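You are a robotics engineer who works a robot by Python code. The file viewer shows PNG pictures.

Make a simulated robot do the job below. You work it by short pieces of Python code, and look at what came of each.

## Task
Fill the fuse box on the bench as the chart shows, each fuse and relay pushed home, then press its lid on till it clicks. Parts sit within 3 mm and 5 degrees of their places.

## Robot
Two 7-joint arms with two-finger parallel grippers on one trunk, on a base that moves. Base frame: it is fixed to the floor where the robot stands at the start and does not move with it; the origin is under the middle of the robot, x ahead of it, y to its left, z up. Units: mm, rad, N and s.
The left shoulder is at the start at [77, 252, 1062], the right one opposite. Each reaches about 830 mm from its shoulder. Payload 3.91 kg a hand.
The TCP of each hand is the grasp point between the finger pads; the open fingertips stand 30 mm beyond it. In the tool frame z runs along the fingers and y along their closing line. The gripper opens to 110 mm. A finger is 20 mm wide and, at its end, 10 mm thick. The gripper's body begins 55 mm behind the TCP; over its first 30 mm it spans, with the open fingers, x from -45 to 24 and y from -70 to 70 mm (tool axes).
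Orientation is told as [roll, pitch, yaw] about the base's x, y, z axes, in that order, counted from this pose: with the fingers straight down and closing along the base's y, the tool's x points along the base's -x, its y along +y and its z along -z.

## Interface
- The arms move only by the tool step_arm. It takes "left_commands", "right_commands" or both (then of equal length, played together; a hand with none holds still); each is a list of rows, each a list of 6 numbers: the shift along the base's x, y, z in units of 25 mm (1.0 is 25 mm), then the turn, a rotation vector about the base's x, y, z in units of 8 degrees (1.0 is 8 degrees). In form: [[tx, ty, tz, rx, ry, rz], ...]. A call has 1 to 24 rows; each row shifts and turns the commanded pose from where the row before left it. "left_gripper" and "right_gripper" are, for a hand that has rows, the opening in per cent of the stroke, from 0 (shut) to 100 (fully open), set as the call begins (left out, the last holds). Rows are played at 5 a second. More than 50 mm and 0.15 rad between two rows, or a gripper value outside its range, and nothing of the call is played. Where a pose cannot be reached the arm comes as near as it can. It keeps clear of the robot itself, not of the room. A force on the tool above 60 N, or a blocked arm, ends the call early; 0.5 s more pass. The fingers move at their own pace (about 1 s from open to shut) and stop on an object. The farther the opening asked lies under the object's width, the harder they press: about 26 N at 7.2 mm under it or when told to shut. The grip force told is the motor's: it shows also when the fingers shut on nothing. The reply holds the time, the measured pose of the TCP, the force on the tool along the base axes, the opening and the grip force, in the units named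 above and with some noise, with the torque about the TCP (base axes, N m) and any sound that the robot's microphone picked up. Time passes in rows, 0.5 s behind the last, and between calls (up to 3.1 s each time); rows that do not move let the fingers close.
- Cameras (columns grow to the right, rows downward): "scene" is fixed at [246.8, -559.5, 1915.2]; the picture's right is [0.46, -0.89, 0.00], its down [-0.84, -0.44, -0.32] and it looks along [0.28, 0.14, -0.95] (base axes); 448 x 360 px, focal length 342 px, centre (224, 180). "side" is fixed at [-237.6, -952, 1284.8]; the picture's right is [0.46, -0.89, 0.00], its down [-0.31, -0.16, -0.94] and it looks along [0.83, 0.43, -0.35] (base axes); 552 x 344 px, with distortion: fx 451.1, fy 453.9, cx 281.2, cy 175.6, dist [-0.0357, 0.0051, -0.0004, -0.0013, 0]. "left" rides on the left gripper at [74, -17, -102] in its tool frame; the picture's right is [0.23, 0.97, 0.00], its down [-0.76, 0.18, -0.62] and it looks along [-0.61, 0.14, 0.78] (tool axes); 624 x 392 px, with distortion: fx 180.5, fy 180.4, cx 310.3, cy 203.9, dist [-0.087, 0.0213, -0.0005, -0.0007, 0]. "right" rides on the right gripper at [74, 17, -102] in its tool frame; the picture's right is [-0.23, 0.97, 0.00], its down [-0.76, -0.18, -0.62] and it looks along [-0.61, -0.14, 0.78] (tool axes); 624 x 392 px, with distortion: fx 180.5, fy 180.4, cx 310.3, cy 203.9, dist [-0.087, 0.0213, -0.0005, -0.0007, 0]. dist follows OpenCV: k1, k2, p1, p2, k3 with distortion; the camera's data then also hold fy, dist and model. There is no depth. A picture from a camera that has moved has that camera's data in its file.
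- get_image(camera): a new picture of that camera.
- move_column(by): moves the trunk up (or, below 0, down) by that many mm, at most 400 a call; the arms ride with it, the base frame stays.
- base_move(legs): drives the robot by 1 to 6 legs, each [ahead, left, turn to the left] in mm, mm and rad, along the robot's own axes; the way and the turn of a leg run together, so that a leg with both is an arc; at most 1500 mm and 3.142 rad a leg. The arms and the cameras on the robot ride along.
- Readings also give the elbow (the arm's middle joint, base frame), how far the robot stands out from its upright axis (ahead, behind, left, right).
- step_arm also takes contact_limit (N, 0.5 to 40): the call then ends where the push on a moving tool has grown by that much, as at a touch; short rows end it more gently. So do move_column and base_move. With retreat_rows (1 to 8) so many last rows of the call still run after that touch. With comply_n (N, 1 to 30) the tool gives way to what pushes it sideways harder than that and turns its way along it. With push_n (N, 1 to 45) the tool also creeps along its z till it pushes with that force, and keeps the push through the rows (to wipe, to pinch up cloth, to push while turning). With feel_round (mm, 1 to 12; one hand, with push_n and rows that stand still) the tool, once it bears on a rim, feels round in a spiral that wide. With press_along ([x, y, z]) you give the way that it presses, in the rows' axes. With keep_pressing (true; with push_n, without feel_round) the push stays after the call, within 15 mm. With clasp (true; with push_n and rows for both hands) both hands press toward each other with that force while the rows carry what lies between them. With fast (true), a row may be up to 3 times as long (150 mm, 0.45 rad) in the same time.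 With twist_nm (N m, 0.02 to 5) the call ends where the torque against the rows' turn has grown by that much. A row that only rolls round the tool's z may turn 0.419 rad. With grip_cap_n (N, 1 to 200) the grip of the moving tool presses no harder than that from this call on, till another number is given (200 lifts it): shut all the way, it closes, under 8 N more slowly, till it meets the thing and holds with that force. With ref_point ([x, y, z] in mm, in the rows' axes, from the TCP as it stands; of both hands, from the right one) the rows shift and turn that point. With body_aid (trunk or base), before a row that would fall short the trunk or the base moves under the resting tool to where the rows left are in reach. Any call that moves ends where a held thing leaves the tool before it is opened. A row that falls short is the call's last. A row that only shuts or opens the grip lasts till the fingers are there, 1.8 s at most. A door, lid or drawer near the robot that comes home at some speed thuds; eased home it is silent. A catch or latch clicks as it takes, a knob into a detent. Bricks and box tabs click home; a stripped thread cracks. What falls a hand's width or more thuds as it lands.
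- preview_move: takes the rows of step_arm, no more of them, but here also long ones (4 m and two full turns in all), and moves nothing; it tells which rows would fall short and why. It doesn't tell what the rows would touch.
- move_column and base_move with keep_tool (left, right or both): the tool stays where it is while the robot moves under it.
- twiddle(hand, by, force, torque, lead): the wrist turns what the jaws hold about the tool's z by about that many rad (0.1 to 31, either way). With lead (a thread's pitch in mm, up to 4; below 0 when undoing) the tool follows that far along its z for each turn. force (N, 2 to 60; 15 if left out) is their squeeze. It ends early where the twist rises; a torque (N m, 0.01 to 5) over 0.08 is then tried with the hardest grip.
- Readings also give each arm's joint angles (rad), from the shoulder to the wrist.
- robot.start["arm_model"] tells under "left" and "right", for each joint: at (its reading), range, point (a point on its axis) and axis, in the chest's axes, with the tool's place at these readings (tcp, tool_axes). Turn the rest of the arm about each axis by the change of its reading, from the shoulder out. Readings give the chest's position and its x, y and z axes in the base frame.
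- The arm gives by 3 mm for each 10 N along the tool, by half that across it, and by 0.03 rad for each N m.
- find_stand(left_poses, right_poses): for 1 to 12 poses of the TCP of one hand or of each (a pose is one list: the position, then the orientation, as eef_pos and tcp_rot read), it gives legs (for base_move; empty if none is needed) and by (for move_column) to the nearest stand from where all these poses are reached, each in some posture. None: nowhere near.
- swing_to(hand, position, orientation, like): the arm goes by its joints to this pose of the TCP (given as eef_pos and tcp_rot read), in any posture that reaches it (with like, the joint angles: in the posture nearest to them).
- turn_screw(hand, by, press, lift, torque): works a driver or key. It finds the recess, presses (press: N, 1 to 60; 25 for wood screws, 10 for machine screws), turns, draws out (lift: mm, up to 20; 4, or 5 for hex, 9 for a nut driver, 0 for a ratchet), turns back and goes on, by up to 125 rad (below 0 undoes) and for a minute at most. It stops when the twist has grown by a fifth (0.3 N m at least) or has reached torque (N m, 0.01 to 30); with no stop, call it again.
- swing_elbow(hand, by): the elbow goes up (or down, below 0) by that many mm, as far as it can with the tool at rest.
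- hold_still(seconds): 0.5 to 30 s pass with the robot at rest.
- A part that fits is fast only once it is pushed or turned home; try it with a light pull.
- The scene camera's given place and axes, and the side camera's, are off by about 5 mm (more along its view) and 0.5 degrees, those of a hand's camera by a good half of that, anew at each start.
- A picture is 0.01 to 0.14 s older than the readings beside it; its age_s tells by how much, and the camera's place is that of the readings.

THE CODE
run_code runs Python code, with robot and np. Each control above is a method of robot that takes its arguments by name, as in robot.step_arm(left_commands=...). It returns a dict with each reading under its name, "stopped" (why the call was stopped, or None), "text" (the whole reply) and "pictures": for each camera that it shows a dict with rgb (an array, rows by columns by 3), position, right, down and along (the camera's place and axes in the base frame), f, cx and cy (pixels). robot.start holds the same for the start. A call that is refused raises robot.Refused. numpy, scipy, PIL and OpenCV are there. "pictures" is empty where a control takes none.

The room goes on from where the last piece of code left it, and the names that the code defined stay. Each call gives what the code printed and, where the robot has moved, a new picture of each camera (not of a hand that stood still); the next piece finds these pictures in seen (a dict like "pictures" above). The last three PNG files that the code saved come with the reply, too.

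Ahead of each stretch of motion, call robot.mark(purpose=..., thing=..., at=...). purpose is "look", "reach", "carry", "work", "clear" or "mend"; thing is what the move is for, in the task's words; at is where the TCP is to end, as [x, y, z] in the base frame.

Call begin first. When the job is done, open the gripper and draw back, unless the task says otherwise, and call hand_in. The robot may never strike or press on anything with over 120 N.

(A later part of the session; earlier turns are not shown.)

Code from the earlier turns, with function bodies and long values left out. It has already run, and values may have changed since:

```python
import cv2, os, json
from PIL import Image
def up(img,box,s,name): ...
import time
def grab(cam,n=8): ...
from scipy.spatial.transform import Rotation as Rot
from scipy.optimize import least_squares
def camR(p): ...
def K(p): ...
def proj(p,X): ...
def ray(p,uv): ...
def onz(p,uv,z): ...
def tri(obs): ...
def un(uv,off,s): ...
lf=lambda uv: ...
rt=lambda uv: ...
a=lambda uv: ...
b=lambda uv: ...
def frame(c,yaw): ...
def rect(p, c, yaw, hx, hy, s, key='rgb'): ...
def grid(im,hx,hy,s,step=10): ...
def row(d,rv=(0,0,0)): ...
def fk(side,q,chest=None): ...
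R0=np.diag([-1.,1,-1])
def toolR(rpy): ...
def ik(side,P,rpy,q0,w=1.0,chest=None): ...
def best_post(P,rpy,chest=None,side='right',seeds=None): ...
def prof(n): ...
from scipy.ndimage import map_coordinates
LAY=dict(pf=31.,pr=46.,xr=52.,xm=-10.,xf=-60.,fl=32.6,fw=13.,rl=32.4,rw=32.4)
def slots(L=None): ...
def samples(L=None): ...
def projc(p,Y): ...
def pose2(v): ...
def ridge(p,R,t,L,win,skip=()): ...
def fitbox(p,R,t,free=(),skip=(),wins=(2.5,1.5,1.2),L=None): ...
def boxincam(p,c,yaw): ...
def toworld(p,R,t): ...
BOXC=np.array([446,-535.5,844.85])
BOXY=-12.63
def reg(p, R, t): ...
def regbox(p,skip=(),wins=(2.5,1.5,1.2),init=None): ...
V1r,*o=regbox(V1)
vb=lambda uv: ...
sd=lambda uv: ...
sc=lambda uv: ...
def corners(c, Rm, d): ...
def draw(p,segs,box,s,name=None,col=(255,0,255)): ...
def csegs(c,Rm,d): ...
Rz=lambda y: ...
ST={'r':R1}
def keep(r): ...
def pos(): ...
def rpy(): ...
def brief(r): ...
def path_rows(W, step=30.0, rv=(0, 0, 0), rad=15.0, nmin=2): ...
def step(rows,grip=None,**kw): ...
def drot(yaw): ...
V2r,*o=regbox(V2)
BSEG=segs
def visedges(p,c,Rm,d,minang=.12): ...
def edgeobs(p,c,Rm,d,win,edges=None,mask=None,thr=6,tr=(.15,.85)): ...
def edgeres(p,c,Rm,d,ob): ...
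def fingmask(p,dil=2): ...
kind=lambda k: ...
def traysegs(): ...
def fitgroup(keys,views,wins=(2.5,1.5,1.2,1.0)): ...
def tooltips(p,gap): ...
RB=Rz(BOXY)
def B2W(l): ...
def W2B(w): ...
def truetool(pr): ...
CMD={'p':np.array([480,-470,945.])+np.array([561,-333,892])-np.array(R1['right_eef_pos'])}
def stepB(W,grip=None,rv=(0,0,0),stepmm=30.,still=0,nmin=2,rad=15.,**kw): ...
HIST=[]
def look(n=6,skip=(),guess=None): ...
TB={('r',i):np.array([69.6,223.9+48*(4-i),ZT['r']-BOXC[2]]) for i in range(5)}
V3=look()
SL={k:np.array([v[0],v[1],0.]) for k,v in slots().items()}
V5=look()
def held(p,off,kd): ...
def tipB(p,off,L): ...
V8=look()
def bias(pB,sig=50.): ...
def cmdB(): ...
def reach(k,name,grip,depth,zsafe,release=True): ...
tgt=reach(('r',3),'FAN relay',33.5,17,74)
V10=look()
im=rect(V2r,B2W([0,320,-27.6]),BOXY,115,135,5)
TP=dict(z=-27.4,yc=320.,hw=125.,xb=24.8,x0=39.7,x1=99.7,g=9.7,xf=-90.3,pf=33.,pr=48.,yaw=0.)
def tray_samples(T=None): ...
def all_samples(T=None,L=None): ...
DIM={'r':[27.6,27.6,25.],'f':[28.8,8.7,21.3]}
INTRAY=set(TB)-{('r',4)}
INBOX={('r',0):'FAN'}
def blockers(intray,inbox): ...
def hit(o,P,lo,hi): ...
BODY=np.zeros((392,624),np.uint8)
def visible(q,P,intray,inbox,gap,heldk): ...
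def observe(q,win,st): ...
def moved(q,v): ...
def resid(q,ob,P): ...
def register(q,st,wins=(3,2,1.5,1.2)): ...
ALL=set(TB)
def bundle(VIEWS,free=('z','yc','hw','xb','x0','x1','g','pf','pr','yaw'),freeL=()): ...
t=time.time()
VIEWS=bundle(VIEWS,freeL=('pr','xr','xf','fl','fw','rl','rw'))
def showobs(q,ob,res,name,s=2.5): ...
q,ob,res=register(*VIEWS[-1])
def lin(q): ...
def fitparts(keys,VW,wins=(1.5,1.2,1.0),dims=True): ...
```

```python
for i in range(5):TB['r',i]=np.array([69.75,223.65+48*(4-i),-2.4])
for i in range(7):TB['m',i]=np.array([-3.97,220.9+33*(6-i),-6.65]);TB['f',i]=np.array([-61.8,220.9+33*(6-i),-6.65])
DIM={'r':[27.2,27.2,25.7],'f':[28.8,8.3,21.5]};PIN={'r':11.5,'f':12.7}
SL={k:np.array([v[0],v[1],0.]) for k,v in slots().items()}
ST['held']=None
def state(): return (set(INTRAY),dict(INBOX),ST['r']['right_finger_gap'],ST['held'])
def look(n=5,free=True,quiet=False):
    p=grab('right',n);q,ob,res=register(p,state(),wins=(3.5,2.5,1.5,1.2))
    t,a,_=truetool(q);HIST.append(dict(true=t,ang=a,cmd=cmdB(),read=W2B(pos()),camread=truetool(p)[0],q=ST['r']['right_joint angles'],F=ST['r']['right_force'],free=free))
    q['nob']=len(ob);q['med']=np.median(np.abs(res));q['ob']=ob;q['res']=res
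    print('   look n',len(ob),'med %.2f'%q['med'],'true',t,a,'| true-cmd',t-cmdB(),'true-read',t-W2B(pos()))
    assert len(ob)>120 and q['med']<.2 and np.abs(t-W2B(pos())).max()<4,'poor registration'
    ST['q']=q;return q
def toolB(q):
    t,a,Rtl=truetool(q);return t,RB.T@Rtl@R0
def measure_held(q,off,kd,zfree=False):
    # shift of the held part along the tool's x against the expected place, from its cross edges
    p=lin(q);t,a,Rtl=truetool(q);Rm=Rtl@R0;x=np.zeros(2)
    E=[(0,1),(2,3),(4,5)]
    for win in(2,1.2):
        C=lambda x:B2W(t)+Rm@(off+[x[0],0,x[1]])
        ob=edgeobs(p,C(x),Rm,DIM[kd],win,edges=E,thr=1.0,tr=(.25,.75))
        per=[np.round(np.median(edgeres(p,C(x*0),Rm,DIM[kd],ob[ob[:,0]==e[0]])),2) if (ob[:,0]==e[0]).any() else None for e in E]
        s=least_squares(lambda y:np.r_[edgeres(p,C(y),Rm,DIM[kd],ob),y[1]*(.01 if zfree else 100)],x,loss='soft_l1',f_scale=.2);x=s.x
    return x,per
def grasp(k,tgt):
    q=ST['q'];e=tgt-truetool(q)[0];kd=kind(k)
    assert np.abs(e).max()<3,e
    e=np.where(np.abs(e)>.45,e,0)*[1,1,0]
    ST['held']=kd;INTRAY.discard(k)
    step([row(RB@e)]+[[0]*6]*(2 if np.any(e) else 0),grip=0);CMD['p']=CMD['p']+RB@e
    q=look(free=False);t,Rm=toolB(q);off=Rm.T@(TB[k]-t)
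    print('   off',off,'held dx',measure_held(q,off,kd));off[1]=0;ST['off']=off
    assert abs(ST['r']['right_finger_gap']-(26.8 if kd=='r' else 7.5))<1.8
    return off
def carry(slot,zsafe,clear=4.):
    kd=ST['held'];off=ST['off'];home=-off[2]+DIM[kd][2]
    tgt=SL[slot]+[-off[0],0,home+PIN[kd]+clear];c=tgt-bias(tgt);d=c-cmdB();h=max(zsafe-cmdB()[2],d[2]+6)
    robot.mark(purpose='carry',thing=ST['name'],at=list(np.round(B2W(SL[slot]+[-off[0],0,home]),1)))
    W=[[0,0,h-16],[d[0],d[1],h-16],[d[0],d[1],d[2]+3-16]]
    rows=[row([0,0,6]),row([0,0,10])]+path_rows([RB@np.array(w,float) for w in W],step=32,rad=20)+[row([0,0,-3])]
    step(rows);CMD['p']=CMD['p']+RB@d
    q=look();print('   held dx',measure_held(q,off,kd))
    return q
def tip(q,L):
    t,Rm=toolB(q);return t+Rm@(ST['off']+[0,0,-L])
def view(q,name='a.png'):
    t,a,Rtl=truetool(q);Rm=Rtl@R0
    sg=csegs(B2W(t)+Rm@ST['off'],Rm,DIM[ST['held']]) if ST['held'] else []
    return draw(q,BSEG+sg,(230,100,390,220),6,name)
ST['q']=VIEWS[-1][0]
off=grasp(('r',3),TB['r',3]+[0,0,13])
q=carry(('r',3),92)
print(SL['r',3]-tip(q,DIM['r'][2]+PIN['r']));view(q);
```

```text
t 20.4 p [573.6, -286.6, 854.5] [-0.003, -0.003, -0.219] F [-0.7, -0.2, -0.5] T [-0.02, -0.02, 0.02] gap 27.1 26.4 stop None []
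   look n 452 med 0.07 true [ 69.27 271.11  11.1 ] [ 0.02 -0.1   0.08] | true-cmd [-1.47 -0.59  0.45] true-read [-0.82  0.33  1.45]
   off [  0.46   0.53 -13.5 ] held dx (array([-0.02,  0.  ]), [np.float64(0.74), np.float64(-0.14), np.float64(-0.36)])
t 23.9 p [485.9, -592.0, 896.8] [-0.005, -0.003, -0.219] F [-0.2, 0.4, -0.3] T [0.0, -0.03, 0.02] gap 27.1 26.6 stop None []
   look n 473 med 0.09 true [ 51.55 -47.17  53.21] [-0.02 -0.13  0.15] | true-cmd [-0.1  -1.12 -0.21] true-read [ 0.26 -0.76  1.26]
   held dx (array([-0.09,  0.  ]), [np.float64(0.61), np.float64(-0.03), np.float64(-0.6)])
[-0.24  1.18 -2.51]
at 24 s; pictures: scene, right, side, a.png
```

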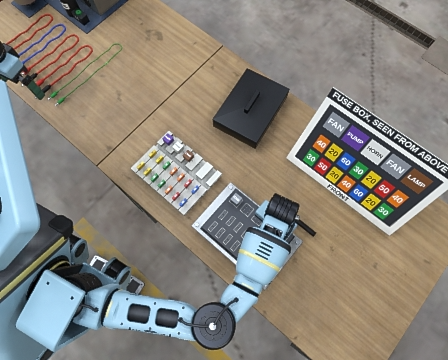

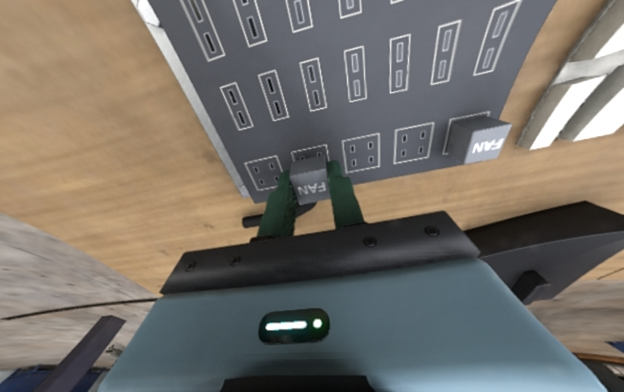

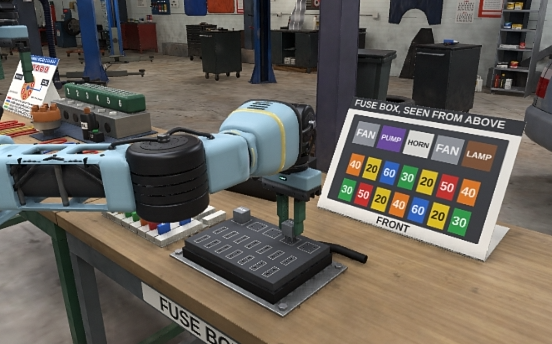

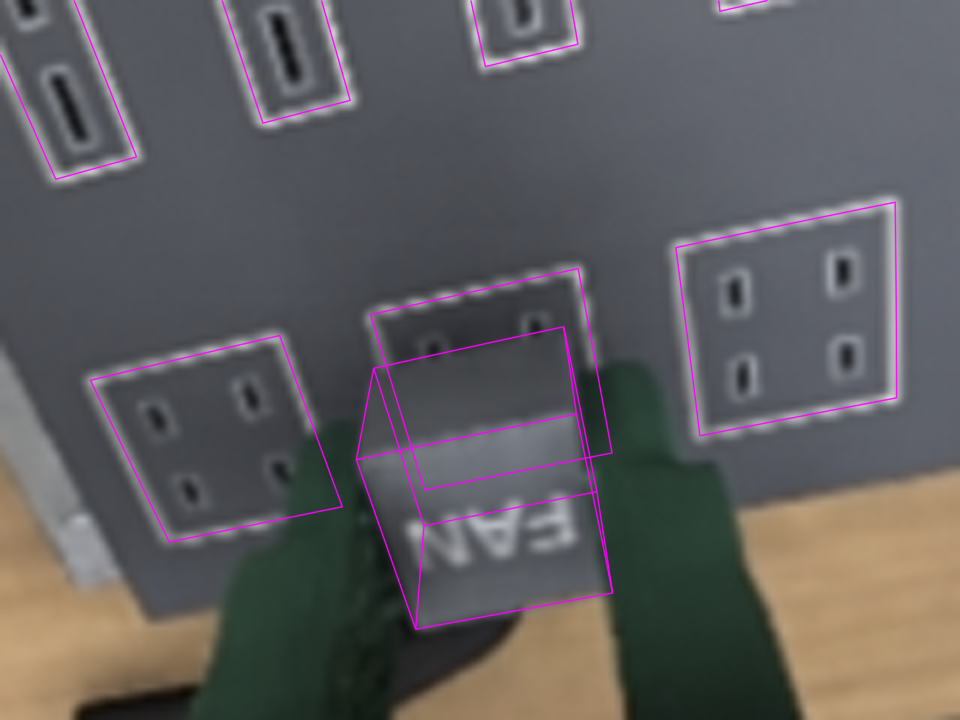

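```python
def enter(slot,depth=4.):
    kd=ST['held'];q=ST['q'];e=SL[slot]-tip(q,DIM[kd][2]+PIN[kd]);print('   aim error',e)
    assert np.abs(e[:2]).max()<3.5 and -8<e[2]<-.8
    home=-ST['off'][2]+DIM[kd][2]
    robot.mark(purpose='work',thing=ST['name'],at=list(np.round(B2W(SL[slot]+[-ST['off'][0],0,home]),1)))
    z0=min(0,e[2]+2.2);dz=e[2]-depth
    rows=[row(RB@[e[0],e[1],z0])]+[row([0,0,(dz-z0)*f]) for f in(.25,.4,.35)]
    r=step(rows,contact_limit=9);CMD['p']=CMD['p']+RB@[e[0],e[1],dz]
    q=look(free=False);e=SL[slot]-tip(q,DIM[kd][2]+PIN[kd]);print('   pins',-e)
    return r['stopped'] is None and e[2]>depth-1.6 and r['right_force'][2]<5
def press(slot,over=13.,pull=2.):
    kd=ST['held'];q=ST['q'];g=tip(q,DIM[kd][2])[2];F=max(ST['r']['right_force'][2],0);dz=g+over-F/2.
    r=step([row([0,0,-dz*f]) for f in(.25,.25,.22,.18,.1)]+[[0]*6]);CMD['p']=CMD['p']+[0,0,-dz]
    snap='snap' in r['text'] or 'click' in r['text']
    assert r['stopped'] is None
    if not snap: print('NO SNAP');look(free=False);return False
    up_=r['right_force'][2]/1.95+pull
    r=step([row([0,0,up_*f]) for f in(.45,.38,.17)]);CMD['p']=CMD['p']+[0,0,up_]
    q=look(free=False);e=tip(q,DIM[kd][2])-SL[slot];print('   seat',e,'held',measure_held(q,ST['off'],kd),'pull',r['right_force'][2])
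    ok=abs(e[2])<1.2 and r['right_force'][2]<-1.8
    if ok: INBOX[slot]=ST['name'];ST['held']=None
    return ok
if enter(('r',3)): print(press(('r',3)))
view(ST['q']);
```

```text
aim error [-0.24  1.18 -2.51]
t 25.1 p [486.8, -591.4, 892.5] [-0.004, -0.007, -0.22] F [0.4, -2.2, 1.7] T [-0.07, -0.03, -0.01] gap 27.1 26.2 stop None []
   look n 457 med 0.09 true [ 50.92 -45.57  47.94] [-0.2  -0.26  0.11] | true-cmd [-0.49 -0.71  1.03] true-read [-1.12  0.06  0.29]
   pins [-0.28  0.25 -2.76]
t 26.4 p [485.9, -590.1, 883.5] [-0.005, -0.009, -0.218] F [-2.2, -4.1, 22.9] T [-0.06, 0.14, -0.04] gap 27.1 26.0 stop None ['heard: snap']
t 27.2 p [486.1, -590.1, 883.5] [-0.006, -0.004, -0.219] F [0.1, -2.9, -0.5] T [-0.08, -0.06, 0.0] gap 27.1 26.3 stop None []
   look n 417 med 0.08 true [ 51.24 -45.7   39.03] [-0.13 -0.24  0.08] | true-cmd [-0.17 -0.84 -0.74] true-read [ 0.18 -1.19  0.38]
   seat [-0.02  0.22 -0.17] held (array([-0.24,  0.  ]), [np.float64(0.23), np.float64(-0.03), np.float64(1.47)]) pull -0.5
False
at 27 s; pictures: scene, right, side, a.png
```

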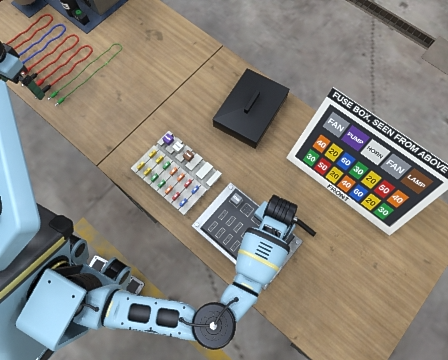

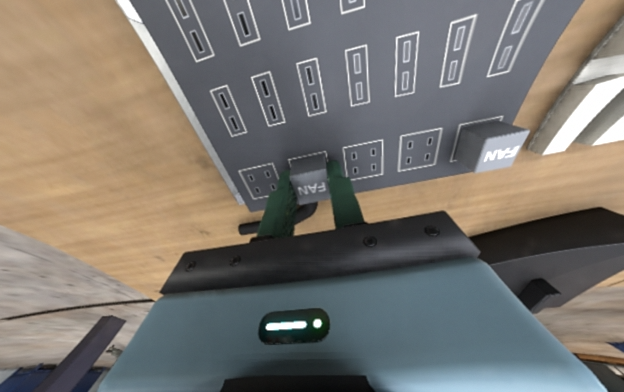

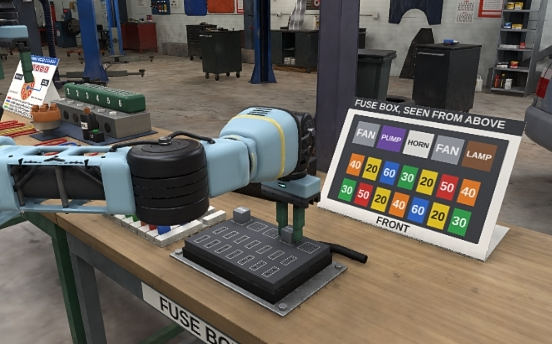

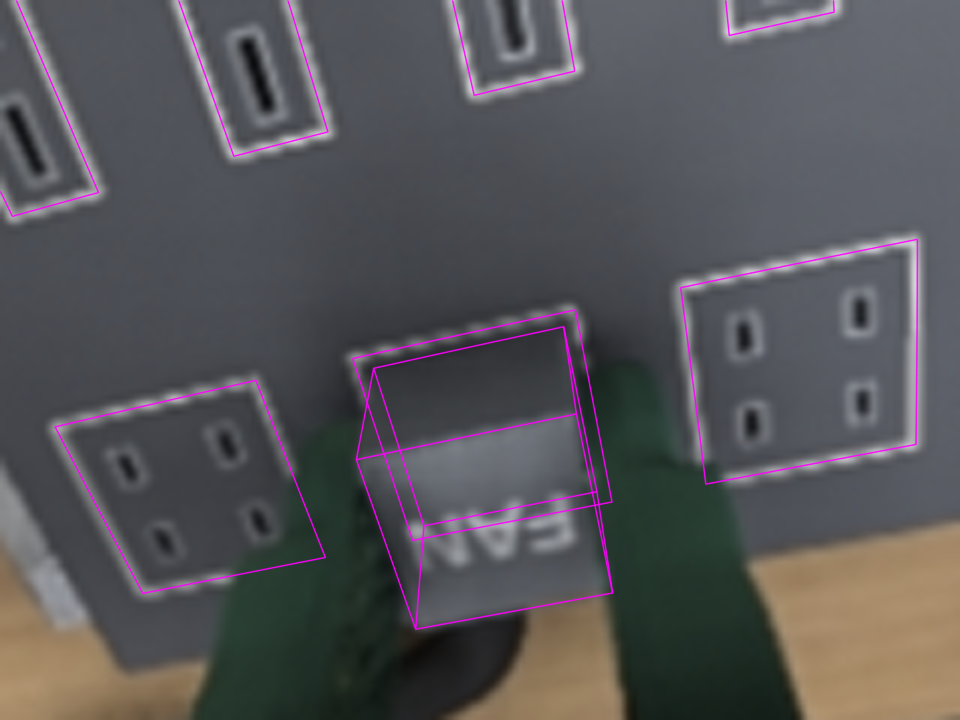

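```python
r=step([row([0,0,1.6])]);CMD['p']=CMD['p']+[0,0,1.6]
q=look(free=False);e=tip(q,DIM['r'][2])-SL['r',3];print(e)
assert e[2]<.9 and r['right_force'][2]<-1.8
INBOX['r',3]='FAN';ST['held']=None
def enter(slot,depth=4.5):
    kd=ST['held'];q=ST['q'];e=SL[slot]-tip(q,DIM[kd][2]+PIN[kd]);print('   aim error',e)
    assert np.abs(e[:2]).max()<3.5 and -8<e[2]<-.8
    e[:2]=np.sign(e[:2])*np.maximum(np.abs(e[:2])*.7,np.abs(e[:2])-.4)
    home=-ST['off'][2]+DIM[kd][2]
    robot.mark(purpose='work',thing=ST['name'],at=list(np.round(B2W(SL[slot]+[-ST['off'][0],0,home]),1)))
    z0=min(0,e[2]+2.2);dz=e[2]-depth
    rows=[row(RB@[e[0],e[1],z0])]+[row([0,0,(dz-z0)*f]) for f in(.25,.4,.35)]
    r=step(rows,contact_limit=9);CMD['p']=CMD['p']+RB@[e[0],e[1],dz]
    q=look(free=False);e=SL[slot]-tip(q,DIM[kd][2]+PIN[kd]);print('   pins',-e)
    return r['stopped'] is None and e[2]>2.6 and r['right_force'][2]<5
def press(slot,over=13.5,pull=3.3):
    kd=ST['held'];q=ST['q'];g=tip(q,DIM[kd][2])[2];F=max(ST['r']['right_force'][2],0);dz=g+over-F/2.
    r=step([row([0,0,-dz*f]) for f in(.25,.25,.22,.18,.1)]+[[0]*6]);CMD['p']=CMD['p']+[0,0,-dz]
    snap='snap' in r['text'] or 'click' in r['text']
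    assert r['stopped'] is None
    if not snap: print('NO SNAP');look(free=False);return False
    up_=r['right_force'][2]/1.9+pull
    r=step([row([0,0,up_*f]) for f in(.45,.38,.17)]);CMD['p']=CMD['p']+[0,0,up_]
    q=look(free=False);e=tip(q,DIM[kd][2])-SL[slot];print('   seat',e,'held',measure_held(q,ST['off'],kd),'pull',r['right_force'][2])
    ok=abs(e[2])<1.0 and r['right_force'][2]<-1.2
    if ok: INBOX[slot]=ST['name'];ST['held']=None
    return ok
def grasp(k,tgt):
    q=ST['q'];e=tgt-truetool(q)[0];kd=kind(k)
    assert np.abs(e).max()<3,e
    e=np.where(np.abs(e)>[1.2,.5,9],e-.35*np.sign(e),0)
    ST['held']=kd;INTRAY.discard(k)
    step([row(RB@e)]+[[0]*6]*(2 if np.any(e) else 0),grip=0);CMD['p']=CMD['p']+RB@e
    q=look(free=False);t,Rm=toolB(q);off=Rm.T@(TB[k]-t)
    m=measure_held(q,off,kd);print('   off',off,'held dx',m);off[1]=0;ST['off']=off
    assert abs(ST['r']['right_finger_gap']-(26.8 if kd=='r' else 7.5))<1.8 and abs(m[0][0])<.7
    return off
tgt=reach(('r',2),'LAMP relay',33.5,17,78)
look();grasp(('r',2),tgt)
q=carry(('r',4),92);view(q,'a.png')
if enter(('r',4)): print(press(('r',4)))
view(ST['q'],'b.png');
```

```text
t 27.6 p [486.1, -590.1, 883.6] [-0.006, -0.004, -0.219] F [0.7, -2.3, -6.4] T [-0.06, -0.05, 0.01] gap 27.1 26.3 stop None []
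   look n 417 med 0.07 true [ 51.26 -45.71  39.03] [-0.11 -0.22  0.09] | true-cmd [-0.15 -0.85 -2.33] true-read [ 0.19 -1.2   0.28]
[-0.02  0.21 -0.16]
t 29.1 p [486.1, -590.1, 883.7] [-0.004, -0.007, -0.221] F [0.2, -0.3, 0.7] T [0.0, 0.0, -0.01] gap 33.8 0.1 stop None []
t 32.5 p [583.8, -237.1, 855.1] [-0.003, 0.001, -0.219] F [0.4, -0.5, -0.2] T [0.02, -0.03, 0.01] gap 33.8 0.0 stop None []
   look n 418 med 0.07 true [ 69.1  320.24  10.4 ] [ 0.04  0.1  -0.01] | true-cmd [-1.24 -0.18  0.11] true-read [-0.12 -1.07  0.15]
t 33.5 p [585.4, -238.2, 854.4] [-0.003, 0.001, -0.219] F [-0.6, -0.1, -0.2] T [0.0, -0.01, -0.01] gap 26.7 26.2 stop None []
   look n 420 med 0.06 true [ 69.79 319.31  10.44] [0.04 0.07 0.  ] | true-cmd [-0.55 -0.86  0.15] true-read [-1.23 -1.27  0.89]
   off [ -0.03   0.33 -12.84] held dx (array([ 0.67, -0.  ]), [np.float64(-0.29), np.float64(-0.77), np.float64(-1.09)])
t 37.6 p [476.4, -634.3, 900.1] [-0.003, 0.001, -0.219] F [-0.4, -0.3, -0.5] T [0.01, 0.01, -0.01] gap 26.7 26.3 stop None []
   look n 356 med 0.07 true [ 51.31 -90.59  54.35] [0.02 0.08 0.1 ] | true-cmd [-0.7   0.29  0.1 ] true-read [ 0.04 -0.82 -0.9 ]
   held dx (array([0.54, 0.  ]), [np.float64(-0.46), np.float64(-0.65), np.float64(-0.91)])
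   aim error [ 0.67 -1.43 -4.31]
t 38.7 p [477.0, -635.6, 892.2] [-0.002, -0.001, -0.219] F [0.2, -0.1, 0.9] T [0.06, -0.01, 0.02] gap 26.7 26.0 stop None []
   look n 343 med 0.07 true [ 51.75 -91.88  47.71] [ 0.11 -0.06  0.09] | true-cmd [-0.73  0.04  2.26] true-read [-0.39 -0.98  0.36]
   pins [-0.11  0.22 -2.34]
at 39 s; pictures: scene, right, side, a.png, b.png
```

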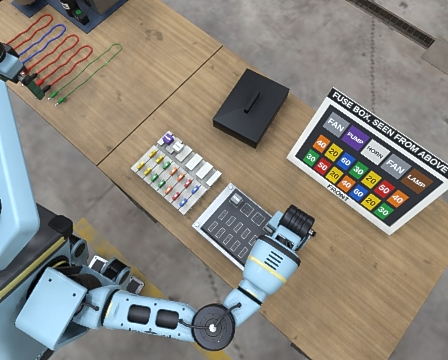

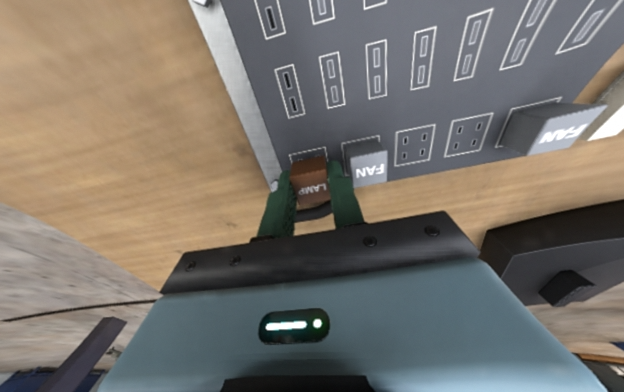

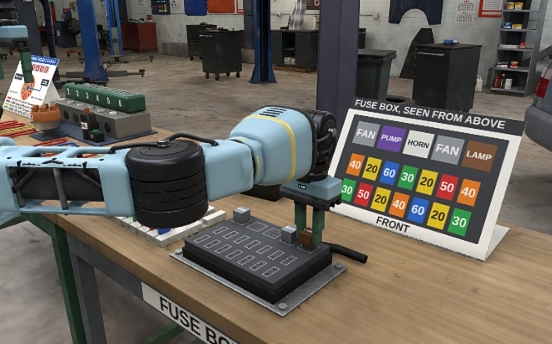

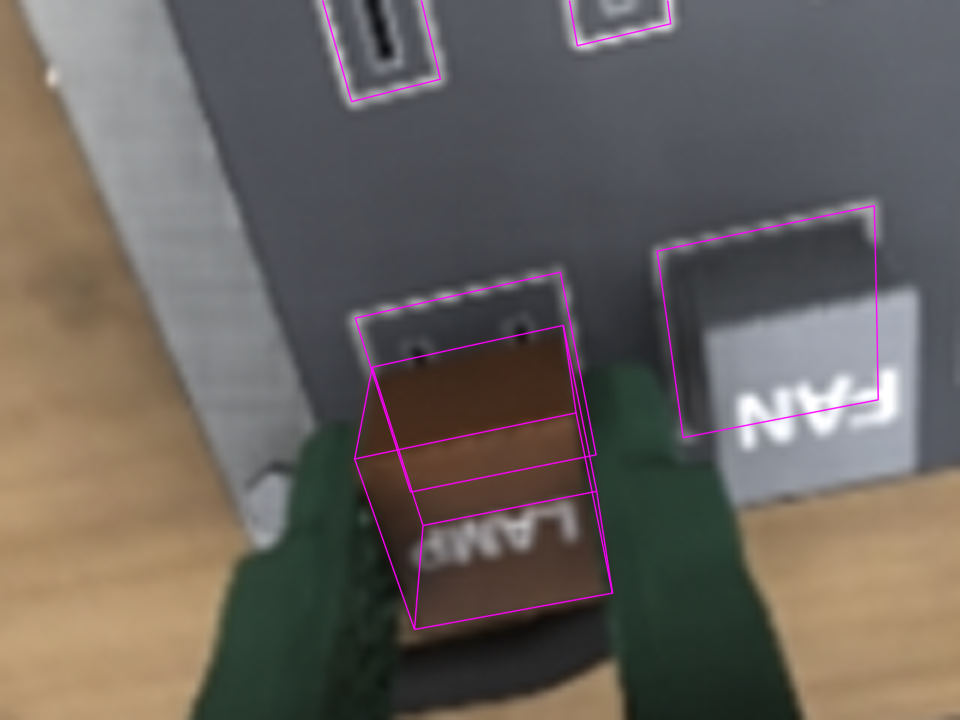

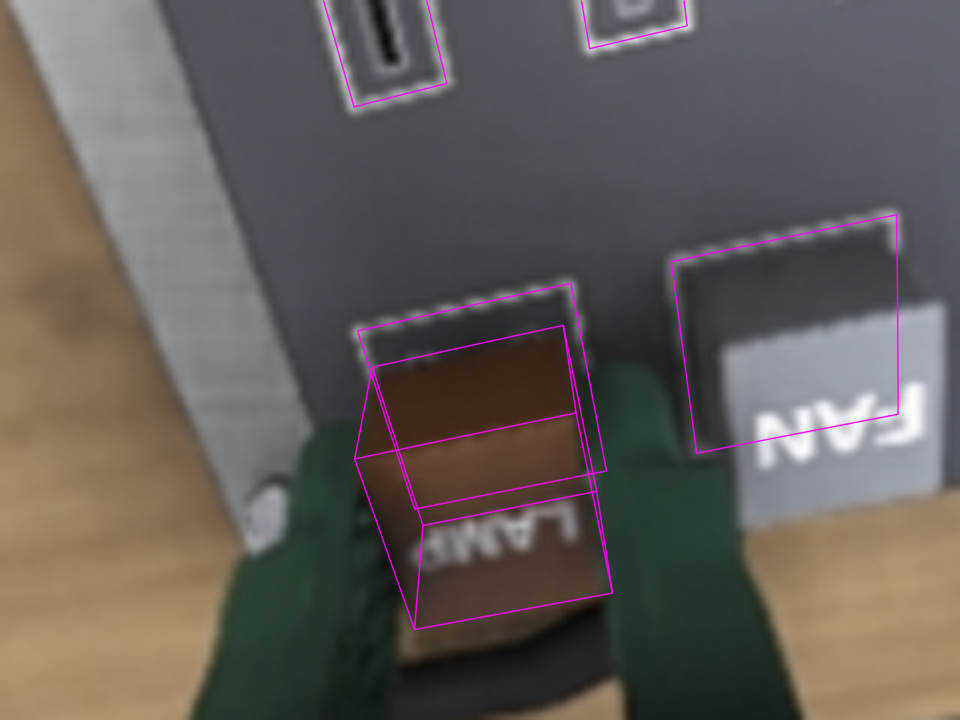

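```python
ST['off'][0]+=.4
print(press(('r',4),over=13))
view(ST['q'],'b.png');
```

```text
t 40.0 p [476.2, -635.1, 881.6] [-0.002, -0.008, -0.221] F [-3.8, -1.2, 27.4] T [-0.02, 0.1, -0.02] gap 27.0 26.9 stop None ['heard: snap']
t 40.8 p [477.3, -635.4, 882.9] [0.0, 0.005, -0.221] F [-1.7, 2.4, -7.5] T [0.13, 0.07, 0.0] gap 26.8 26.4 stop None []
   look n 302 med 0.07 true [ 51.78 -91.96  37.91] [0.19 0.28 0.05] | true-cmd [-0.7  -0.05 -3.54] true-read [-0.61 -1.32 -0.14]
   seat [ 0.08  0.17 -0.64] held (array([0.51, 0.  ]), [np.float64(-0.61), np.float64(-0.57), None]) pull -7.5
True
at 41 s; pictures: scene, right, side, b.png
```

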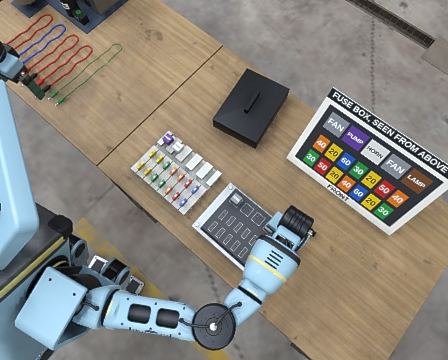

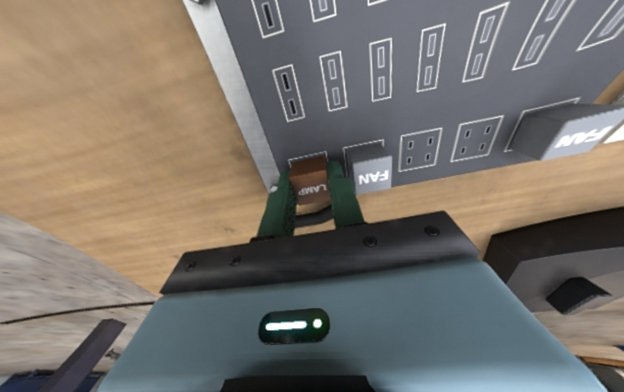

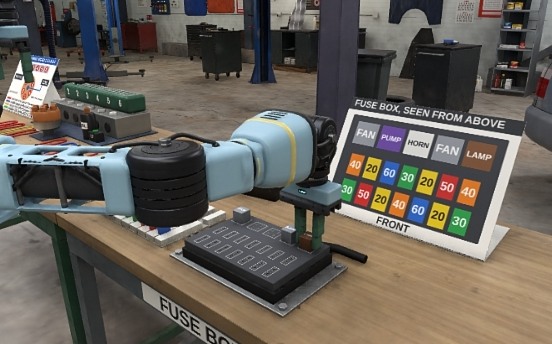

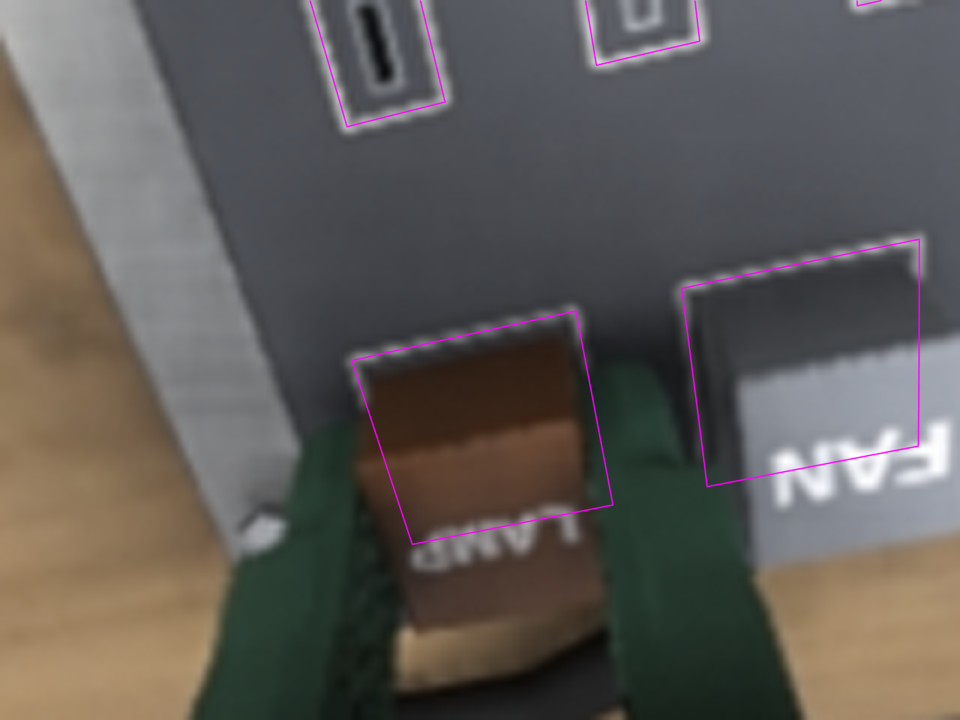

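```python
def enter(slot,depth=5.):
    kd=ST['held'];q=ST['q'];e=SL[slot]-tip(q,DIM[kd][2]+PIN[kd]);print('   aim error',e)
    assert np.abs(e[:2]).max()<3.5 and -8<e[2]<-.8
    e[:2]=np.sign(e[:2])*np.maximum(np.abs(e[:2])*.75,np.abs(e[:2])-.3)
    home=-ST['off'][2]+DIM[kd][2]
    robot.mark(purpose='work',thing=ST['name'],at=list(np.round(B2W(SL[slot]+[-ST['off'][0],0,home]),1)))
    z0=min(0,e[2]+2.2);dz=e[2]-depth
    rows=[row(RB@[e[0],e[1],z0])]+[row([0,0,(dz-z0)*f]) for f in(.25,.4,.35)]
    r=step(rows,contact_limit=9);CMD['p']=CMD['p']+RB@[e[0],e[1],dz]
    q=look(free=False);e=SL[slot]-tip(q,DIM[kd][2]+PIN[kd]);print('   pins',-e)
    return r['stopped'] is None and e[2]>2.2 and r['right_force'][2]<5.5
def press(slot,over=12.5,pull=1.5):
    kd=ST['held'];q=ST['q'];g=tip(q,DIM[kd][2])[2];home=truetool(q)[0][2]-g;dz=cmdB()[2]-(home-over)
    r=step([row([0,0,-dz*f]) for f in(.25,.25,.22,.18,.1)]+[[0]*6]);CMD['p']=CMD['p']+[0,0,-dz]
    snap='snap' in r['text'] or 'click' in r['text']
    assert r['stopped'] is None
    if not snap: print('NO SNAP');look(free=False);return False
    up_=over+pull
    r=step([row([0,0,up_*f]) for f in(.45,.38,.17)]);CMD['p']=CMD['p']+[0,0,up_]
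    q=look(free=False);e=tip(q,DIM[kd][2])-SL[slot];print('   seat',e,'held',measure_held(q,ST['off'],kd),'pull',r['right_force'][2])
    ok=-1.6<e[2]<.7 and r['right_force'][2]<-1.0
    if ok: INBOX[slot]=ST['name'];ST['held']=None
    return ok
def grasp(k,tgt):
    q=ST['q'];e=tgt-truetool(q)[0];kd=kind(k)
    assert np.abs(e).max()<3,e
    e=np.where(np.abs(e)>[9,.7,9],e-.35*np.sign(e),0)
    ST['held']=kd;INTRAY.discard(k)
    step([row(RB@e)]+[[0]*6]*(2 if np.any(e) else 0),grip=0);CMD['p']=CMD['p']+RB@e
    q=look(free=False);t,Rm=toolB(q);off=Rm.T@(TB[k]-t)
    m=measure_held(q,off,kd);print('   off',off,'held dx',m);off[1]=0
    assert abs(ST['r']['right_finger_gap']-(26.8 if kd=='r' else 7.5))<1.8 and abs(m[0][0])<1.5
    off[0]+=.7*m[0][0];ST['off']=off
    return off
def cycle(k,slot,name,grip,depth,z1,z2,**kw):
    assert ST['held'] is None and k in INTRAY and slot not in INBOX
    tgt=reach(k,name,grip,depth,z1);look();grasp(k,tgt)
    q=carry(slot,z2);im1=view(q,None)
    ok=enter(slot) and press(slot,**kw)
    Image.fromarray(np.hstack([im1,view(ST['q'],None)])).save('a.png');print('OK' if ok else 'NOT DONE',name,slot);return ok
cycle(('r',1),('r',2),'HORN relay',33.5,17,76,92)
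```

```text
t 41.8 p [477.0, -635.6, 883.0] [0.002, 0.005, -0.221] F [-0.1, -0.3, 0.2] T [0.02, -0.01, 0.03] gap 34.1 0.1 stop None []
t 45.9 p [595.0, -192.4, 854.8] [-0.005, 0.0, -0.22] F [-0.7, 0.0, 0.9] T [0.02, 0.01, -0.01] gap 34.1 0.2 stop None []
   look n 471 med 0.07 true [ 70.52 367.1   10.65] [-0.17  0.09 -0.08] | true-cmd [-0.32 -0.85  0.22] true-read [ 0.15 -0.27  0.7 ]
t 46.5 p [595.0, -192.4, 855.0] [-0.005, 0.0, -0.22] F [0.3, -0.6, -0.7] T [-0.02, -0.02, 0.02] gap 27.1 26.1 stop None []
   look n 476 med 0.07 true [ 70.53 367.17  10.8 ] [-0.16  0.09 -0.09] | true-cmd [-0.31 -0.78  0.37] true-read [ 0.15 -0.2   0.65]
   off [ -0.75   0.51 -13.2 ] held dx (array([-0.06, -0.  ]), [np.float64(0.76), np.float64(-0.02), np.float64(-0.63)])
t 50.4 p [498.6, -546.5, 898.2] [-0.005, 0.0, -0.22] F [0.0, 0.7, -0.5] T [0.0, 0.01, 0.0] gap 27.1 26.1 stop None []
   look n 573 med 0.07 true [52.52 -0.19 54.75] [-0.19  0.11 -0.06] | true-cmd [-0.4  -0.74  0.63] true-read [-1.22 -0.96  1.4 ]
   held dx (array([ 0.03, -0.  ]), [np.float64(0.62), np.float64(-0.17), np.float64(-0.69)])
   aim error [ 0.27  0.36 -4.35]
t 51.6 p [497.9, -546.0, 890.7] [-0.005, 0.0, -0.22] F [-1.0, -0.5, 3.7] T [-0.04, 0.03, 0.03] gap 27.1 26.0 stop None []
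   look n 546 med 0.07 true [52.78  0.26 47.2 ] [-0.19  0.07 -0.03] | true-cmd [-0.33 -0.56  2.43] true-read [-0.16 -0.84  1.35]
   pins [ 0.03  0.09 -3.2 ]
t 52.9 p [497.0, -546.1, 882.3] [-0.006, -0.005, -0.223] F [-2.0, -2.8, 24.5] T [0.0, 0.17, -0.01] gap 27.1 25.9 stop None ['heard: snap']
t 53.7 p [497.2, -546.1, 882.3] [-0.004, -0.002, -0.223] F [1.9, -0.8, -3.5] T [-0.02, -0.14, -0.01] gap 27.1 26.4 stop None []
   look n 513 med 0.08 true [52.65  0.25 38.74] [-0.18 -0.05 -0.04] | true-cmd [-0.47 -0.57 -1.66] true-read [ 0.37 -0.6   1.29]
   seat [-0.01  0.13 -0.16] held (array([-0.22,  0.  ]), [np.float64(0.35), np.float64(-0.11), np.float64(1.47)]) pull -3.5
OK HORN relay ('r', 2)
at 54 s; pictures: scene, right, side, a.png
```

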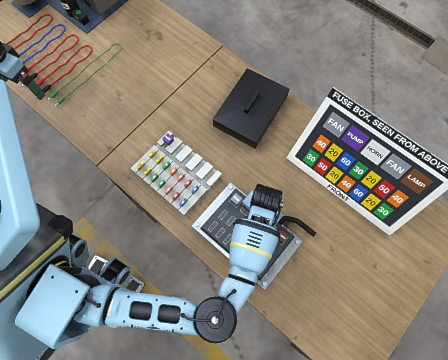

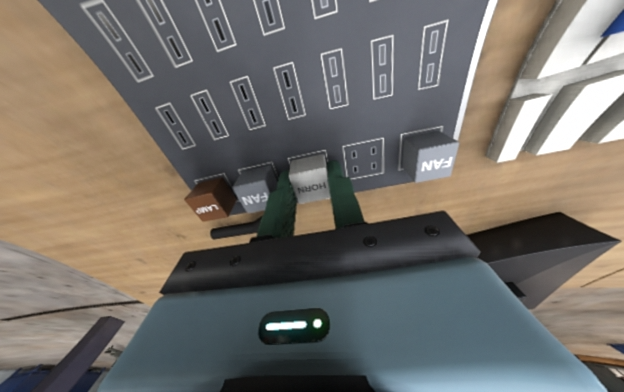

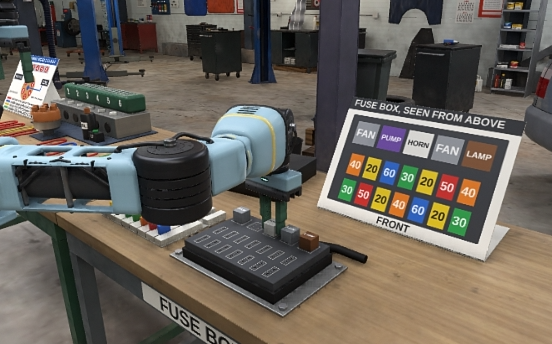

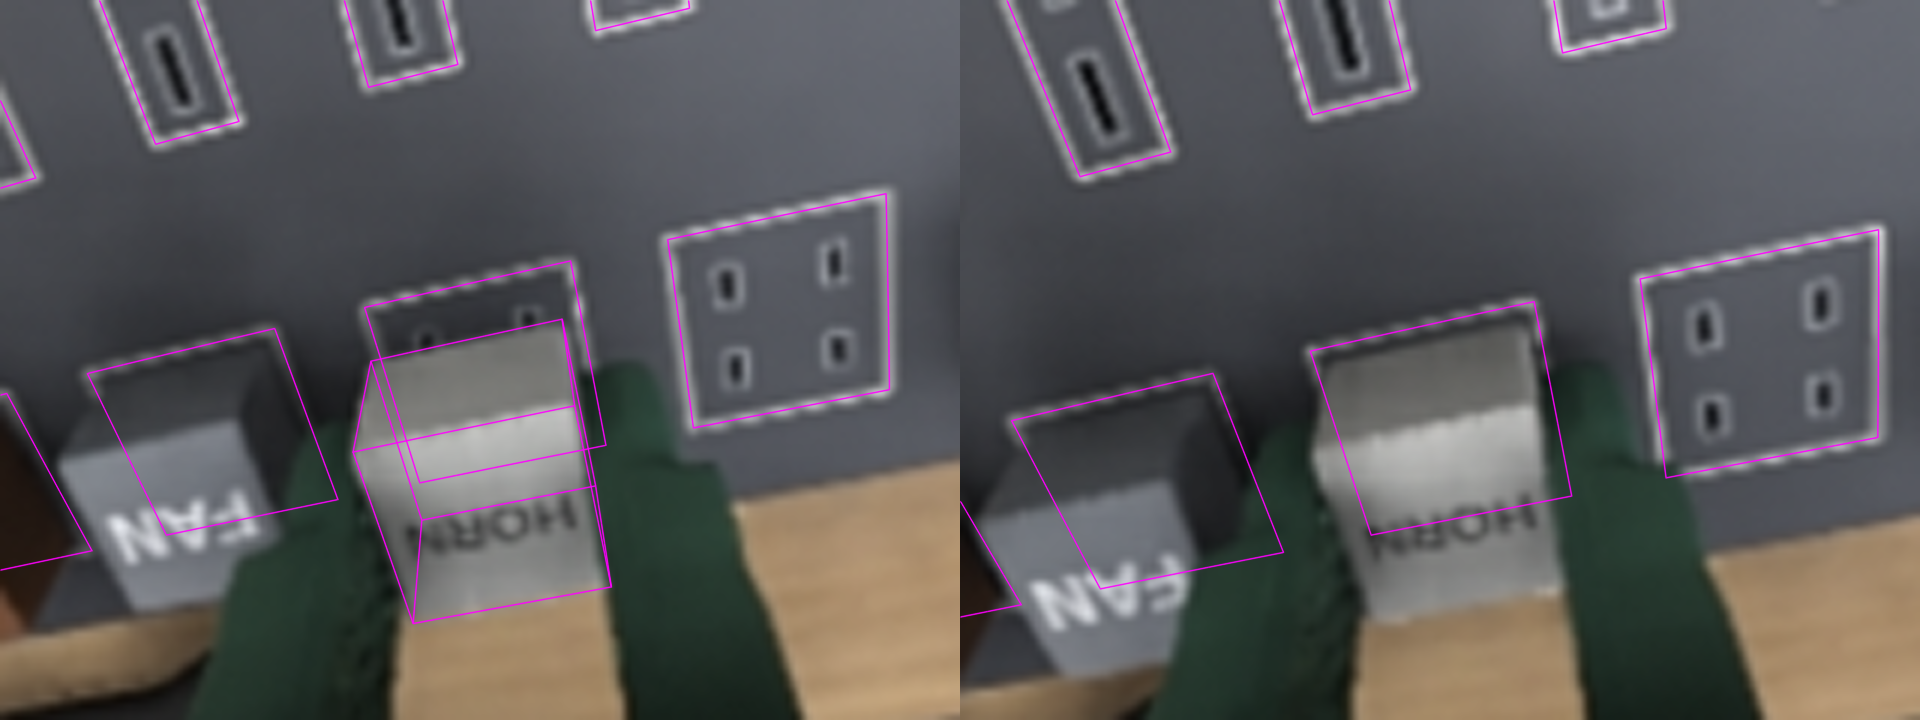

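```python
cycle(('r',0),('r',1),'PUMP relay',33.5,17,76,92)
print(ST['r']['text'])
```

```text
t 55.1 p [497.2, -546.2, 882.5] [-0.004, -0.002, -0.223] F [-0.4, -0.4, -0.4] T [-0.01, -0.02, -0.01] gap 34.0 0.2 stop None []
t 59.0 p [606.1, -144.5, 854.5] [-0.002, 0.0, -0.223] F [-0.1, 0.2, -0.4] T [-0.03, 0.02, -0.03] gap 34.0 0.1 stop None []
   look n 498 med 0.08 true [ 69.41 415.89  10.75] [-0.11  0.07 -0.07] | true-cmd [-0.84 -0.47  0.34] true-read [-1.32 -0.65  1.1 ]
t 59.6 p [606.1, -144.5, 854.6] [-0.002, 0.0, -0.223] F [0.3, 1.0, 0.3] T [-0.03, -0.01, -0.02] gap 26.9 25.9 stop None []
   look n 500 med 0.07 true [ 69.51 415.94  10.8 ] [-0.08  0.05 -0.08] | true-cmd [-0.75 -0.42  0.4 ] true-read [-1.22 -0.61  1.05]
   off [  0.25  -0.27 -13.2 ] held dx (array([ 0.12, -0.  ]), [np.float64(0.37), np.float64(-0.19), np.float64(-0.47)])
t 63.6 p [506.3, -502.3, 897.9] [-0.002, -0.002, -0.223] F [0.1, 0.1, 0.7] T [0.0, -0.01, 0.02] gap 27.0 25.8 stop None []
   look n 689 med 0.08 true [51.16 45.59 54.12] [-0.1   0.07 -0.02] | true-cmd [-0.66 -0.7   0.66] true-read [-0.43  0.01  1.07]
   held dx (array([-0.09,  0.  ]), [np.float64(0.42), np.float64(-0.09), np.float64(-0.4)])
   aim error [ 0.46  0.49 -3.72]
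t 64.7 p [507.8, -499.9, 891.8] [-0.004, -0.002, -0.223] F [-0.5, 0.5, 3.2] T [0.01, 0.02, 0.02] gap 27.0 25.5 stop None []
   look n 661 med 0.07 true [51.94 46.21 47.49] [-0.14  0.06 -0.04] | true-cmd [-0.22 -0.45  2.76] true-read [-0.58 -2.05  0.54]
   pins [ 0.34  0.09 -2.9 ]
t 66.0 p [507.1, -501.7, 883.5] [-0.006, -0.004, -0.224] F [-1.6, -3.0, 22.8] T [-0.04, 0.24, -0.01] gap 27.0 26.1 stop None ['heard: snap']
t 66.8 p [507.3, -501.7, 883.5] [-0.004, 0.001, -0.221] F [-2.0, -0.2, -3.6] T [0.03, -0.01, -0.02] gap 27.0 25.9 stop None []
   look n 618 med 0.08 true [51.72 46.17 38.71] [-0.09  0.09 -0.04] | true-cmd [-0.44 -0.49 -1.69] true-read [-0.71 -0.21  0.06]
   seat [ 0.11  0.11 -0.19] held (array([-0.07,  0.  ]), [np.float64(0.19), np.float64(-0.16), np.float64(1.44)]) pull -3.6
OK PUMP relay ('r', 1)
clock: 66.8
left_eef_pos: [460.3, 175.3, 1142.8]
left_tcp_rot: [0.001, 0.001, 0.002]
left_force: [-0.4, 0.2, -0.5]
left_ft_torque: [0.02, 0.0, -0.01]
left_finger_gap: 109.9
left_gripper_force: 0.0
left_joint angles: [2.606, 0.623, -1.382, 1.672, 2.037, -1.97, 1.185]
left_elbow: [330.7, 424.3, 1198.1]
right_eef_pos: [507.3, -501.7, 883.5]
right_tcp_rot: [-0.004, 0.001, -0.221]
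right_force: [-2.0, -0.2, -3.6]
right_ft_torque: [0.03, -0.01, -0.02]
right_finger_gap: 27.0
right_gripper_force: 25.9
right_joint angles: [2.147, 1.269, -1.567, 1.562, 1.571, -1.592, 0.517]
right_elbow: [205.3, -559.9, 1065.9]
right joints allow a turn about the tool's z of: [2.443, -3.491]
trunk travel left (down, up): [-329.0, 186.0]
robot x, y, heading: [-2.1, 3.9, 0.005]
stands out: [554.0, 311.0, 494.0, 621.0]
chest position: [59.1, 0.4, 1076.4]
chest axes: [[0.8472, 0.0002, -0.5313], [-0.0001, 1.0, 0.0002], [0.5313, -0.0001, 0.8472]]
at 67 s; pictures: scene, right, side, a.png
```

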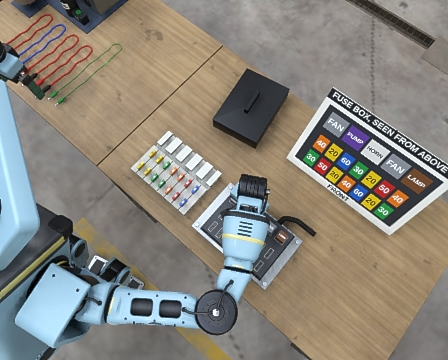

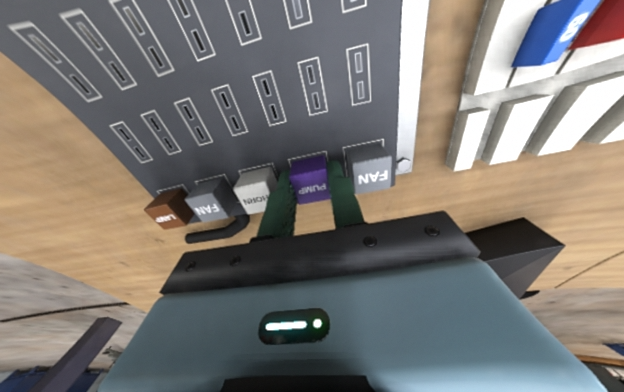

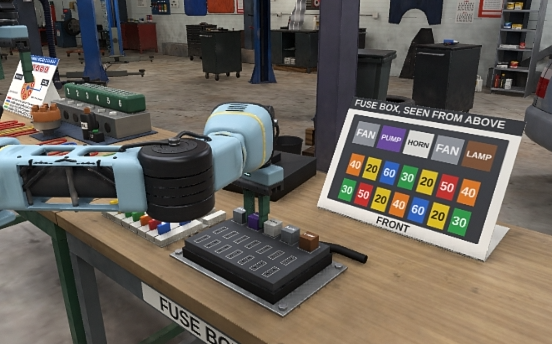

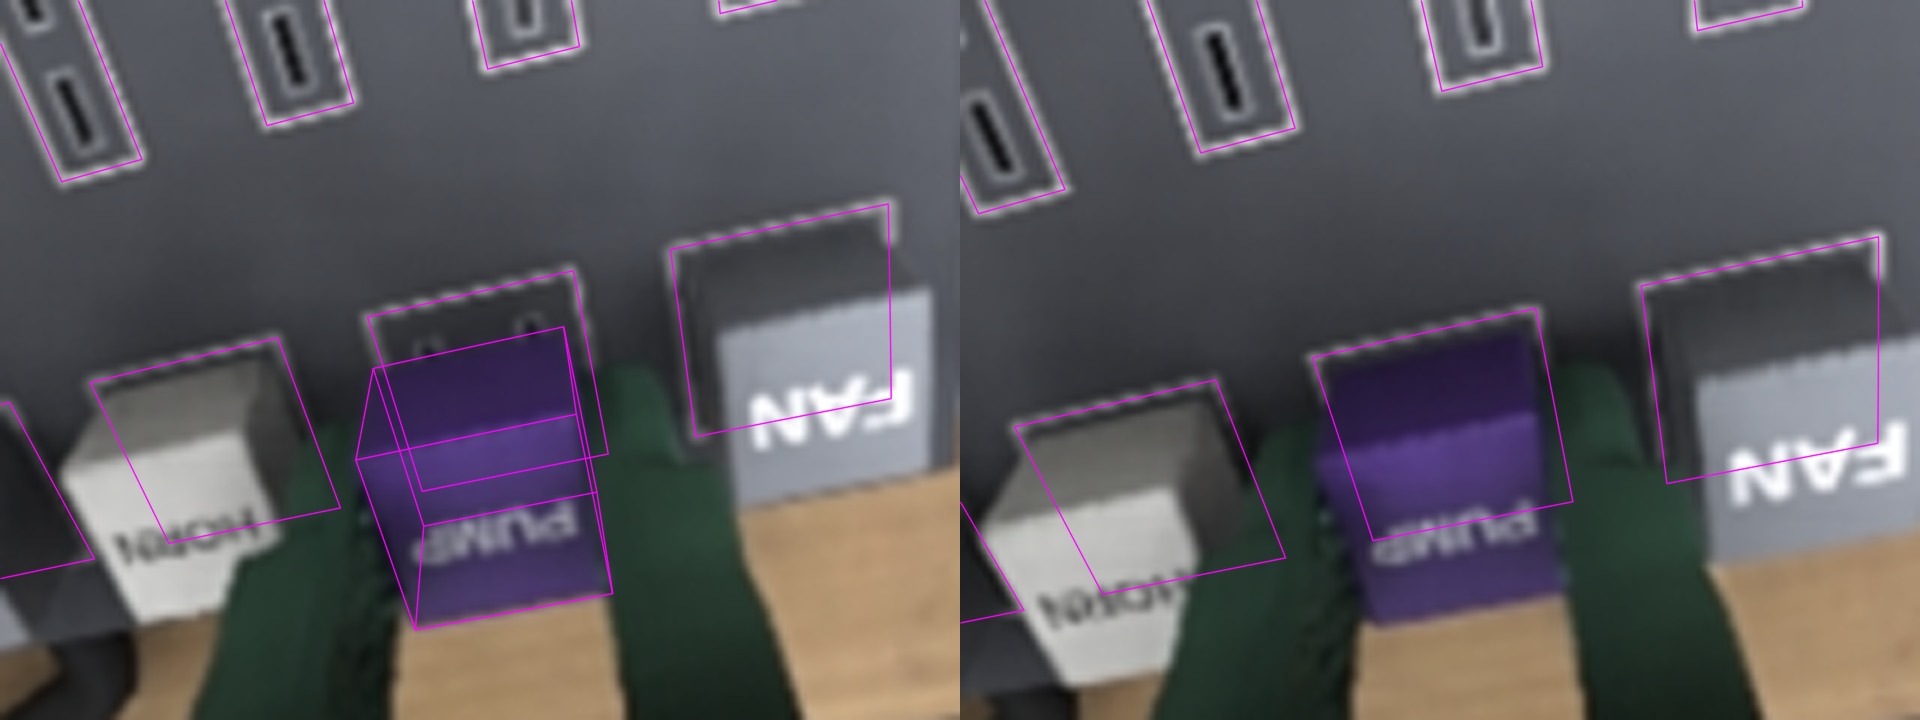

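```python
h=70-cmdB()[2]
robot.mark(purpose='clear',thing='PUMP relay',at=list(np.round(B2W(cmdB()+[0,0,h]),1)))
step([[0]*6],grip=33.5)
step([row([0,0,h*f]) for f in(.2,.4,.4)]);CMD['p']=CMD['p']+[0,0,h]
k=('m',3);depth=14.5;ST['name']='40 A fuse'
tgt=TB[k]+[0,0,30-depth];d=tgt-bias(tgt)-cmdB()
robot.mark(purpose='reach',thing=ST['name'],at=list(np.round(B2W(tgt),1)))
rows=path_rows([RB@[d[0],d[1],0],RB@[d[0],d[1],d[2]+depth+5]],step=34,rad=20)+[row([0,0,-(depth+5)*f]) for f in(.5,.33,.17)]
step(rows,grip=16);CMD['p']=CMD['p']+RB@d
q=look();print(tgt-truetool(q)[0])
draw(q,tooltips(q,17.7)+csegs(B2W(TB[k]),RB,DIM['f']),(240,100,400,230),8,'a.png');showobs(q,q['ob'],q['res'],'b.png')
```

```text
t 67.8 p [507.4, -501.8, 883.8] [-0.003, 0.001, -0.221] F [-0.1, 0.4, 0.7] T [-0.02, 0.03, 0.01] gap 34.0 0.0 stop None []
t 68.8 p [506.6, -502.1, 913.6] [-0.003, 0.001, -0.221] F [-1.0, 0.2, 0.2] T [0.01, 0.01, 0.01] gap 34.0 0.0 stop None []
t 71.6 p [511.6, -221.9, 853.0] [-0.004, 0.002, -0.221] F [0.4, 0.4, -0.6] T [0.04, 0.02, -0.02] gap 15.7 0.0 stop None []
   look n 467 med 0.15 true [ -4.64 320.3    8.71] [-0.14  0.04 -0.03] | true-cmd [-1.44 -0.15  0.08] true-read [-0.08 -0.05  0.56]
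[ 0.67 -0.4   0.14]
at 72 s; pictures: scene, right, side, a.png, b.png
```

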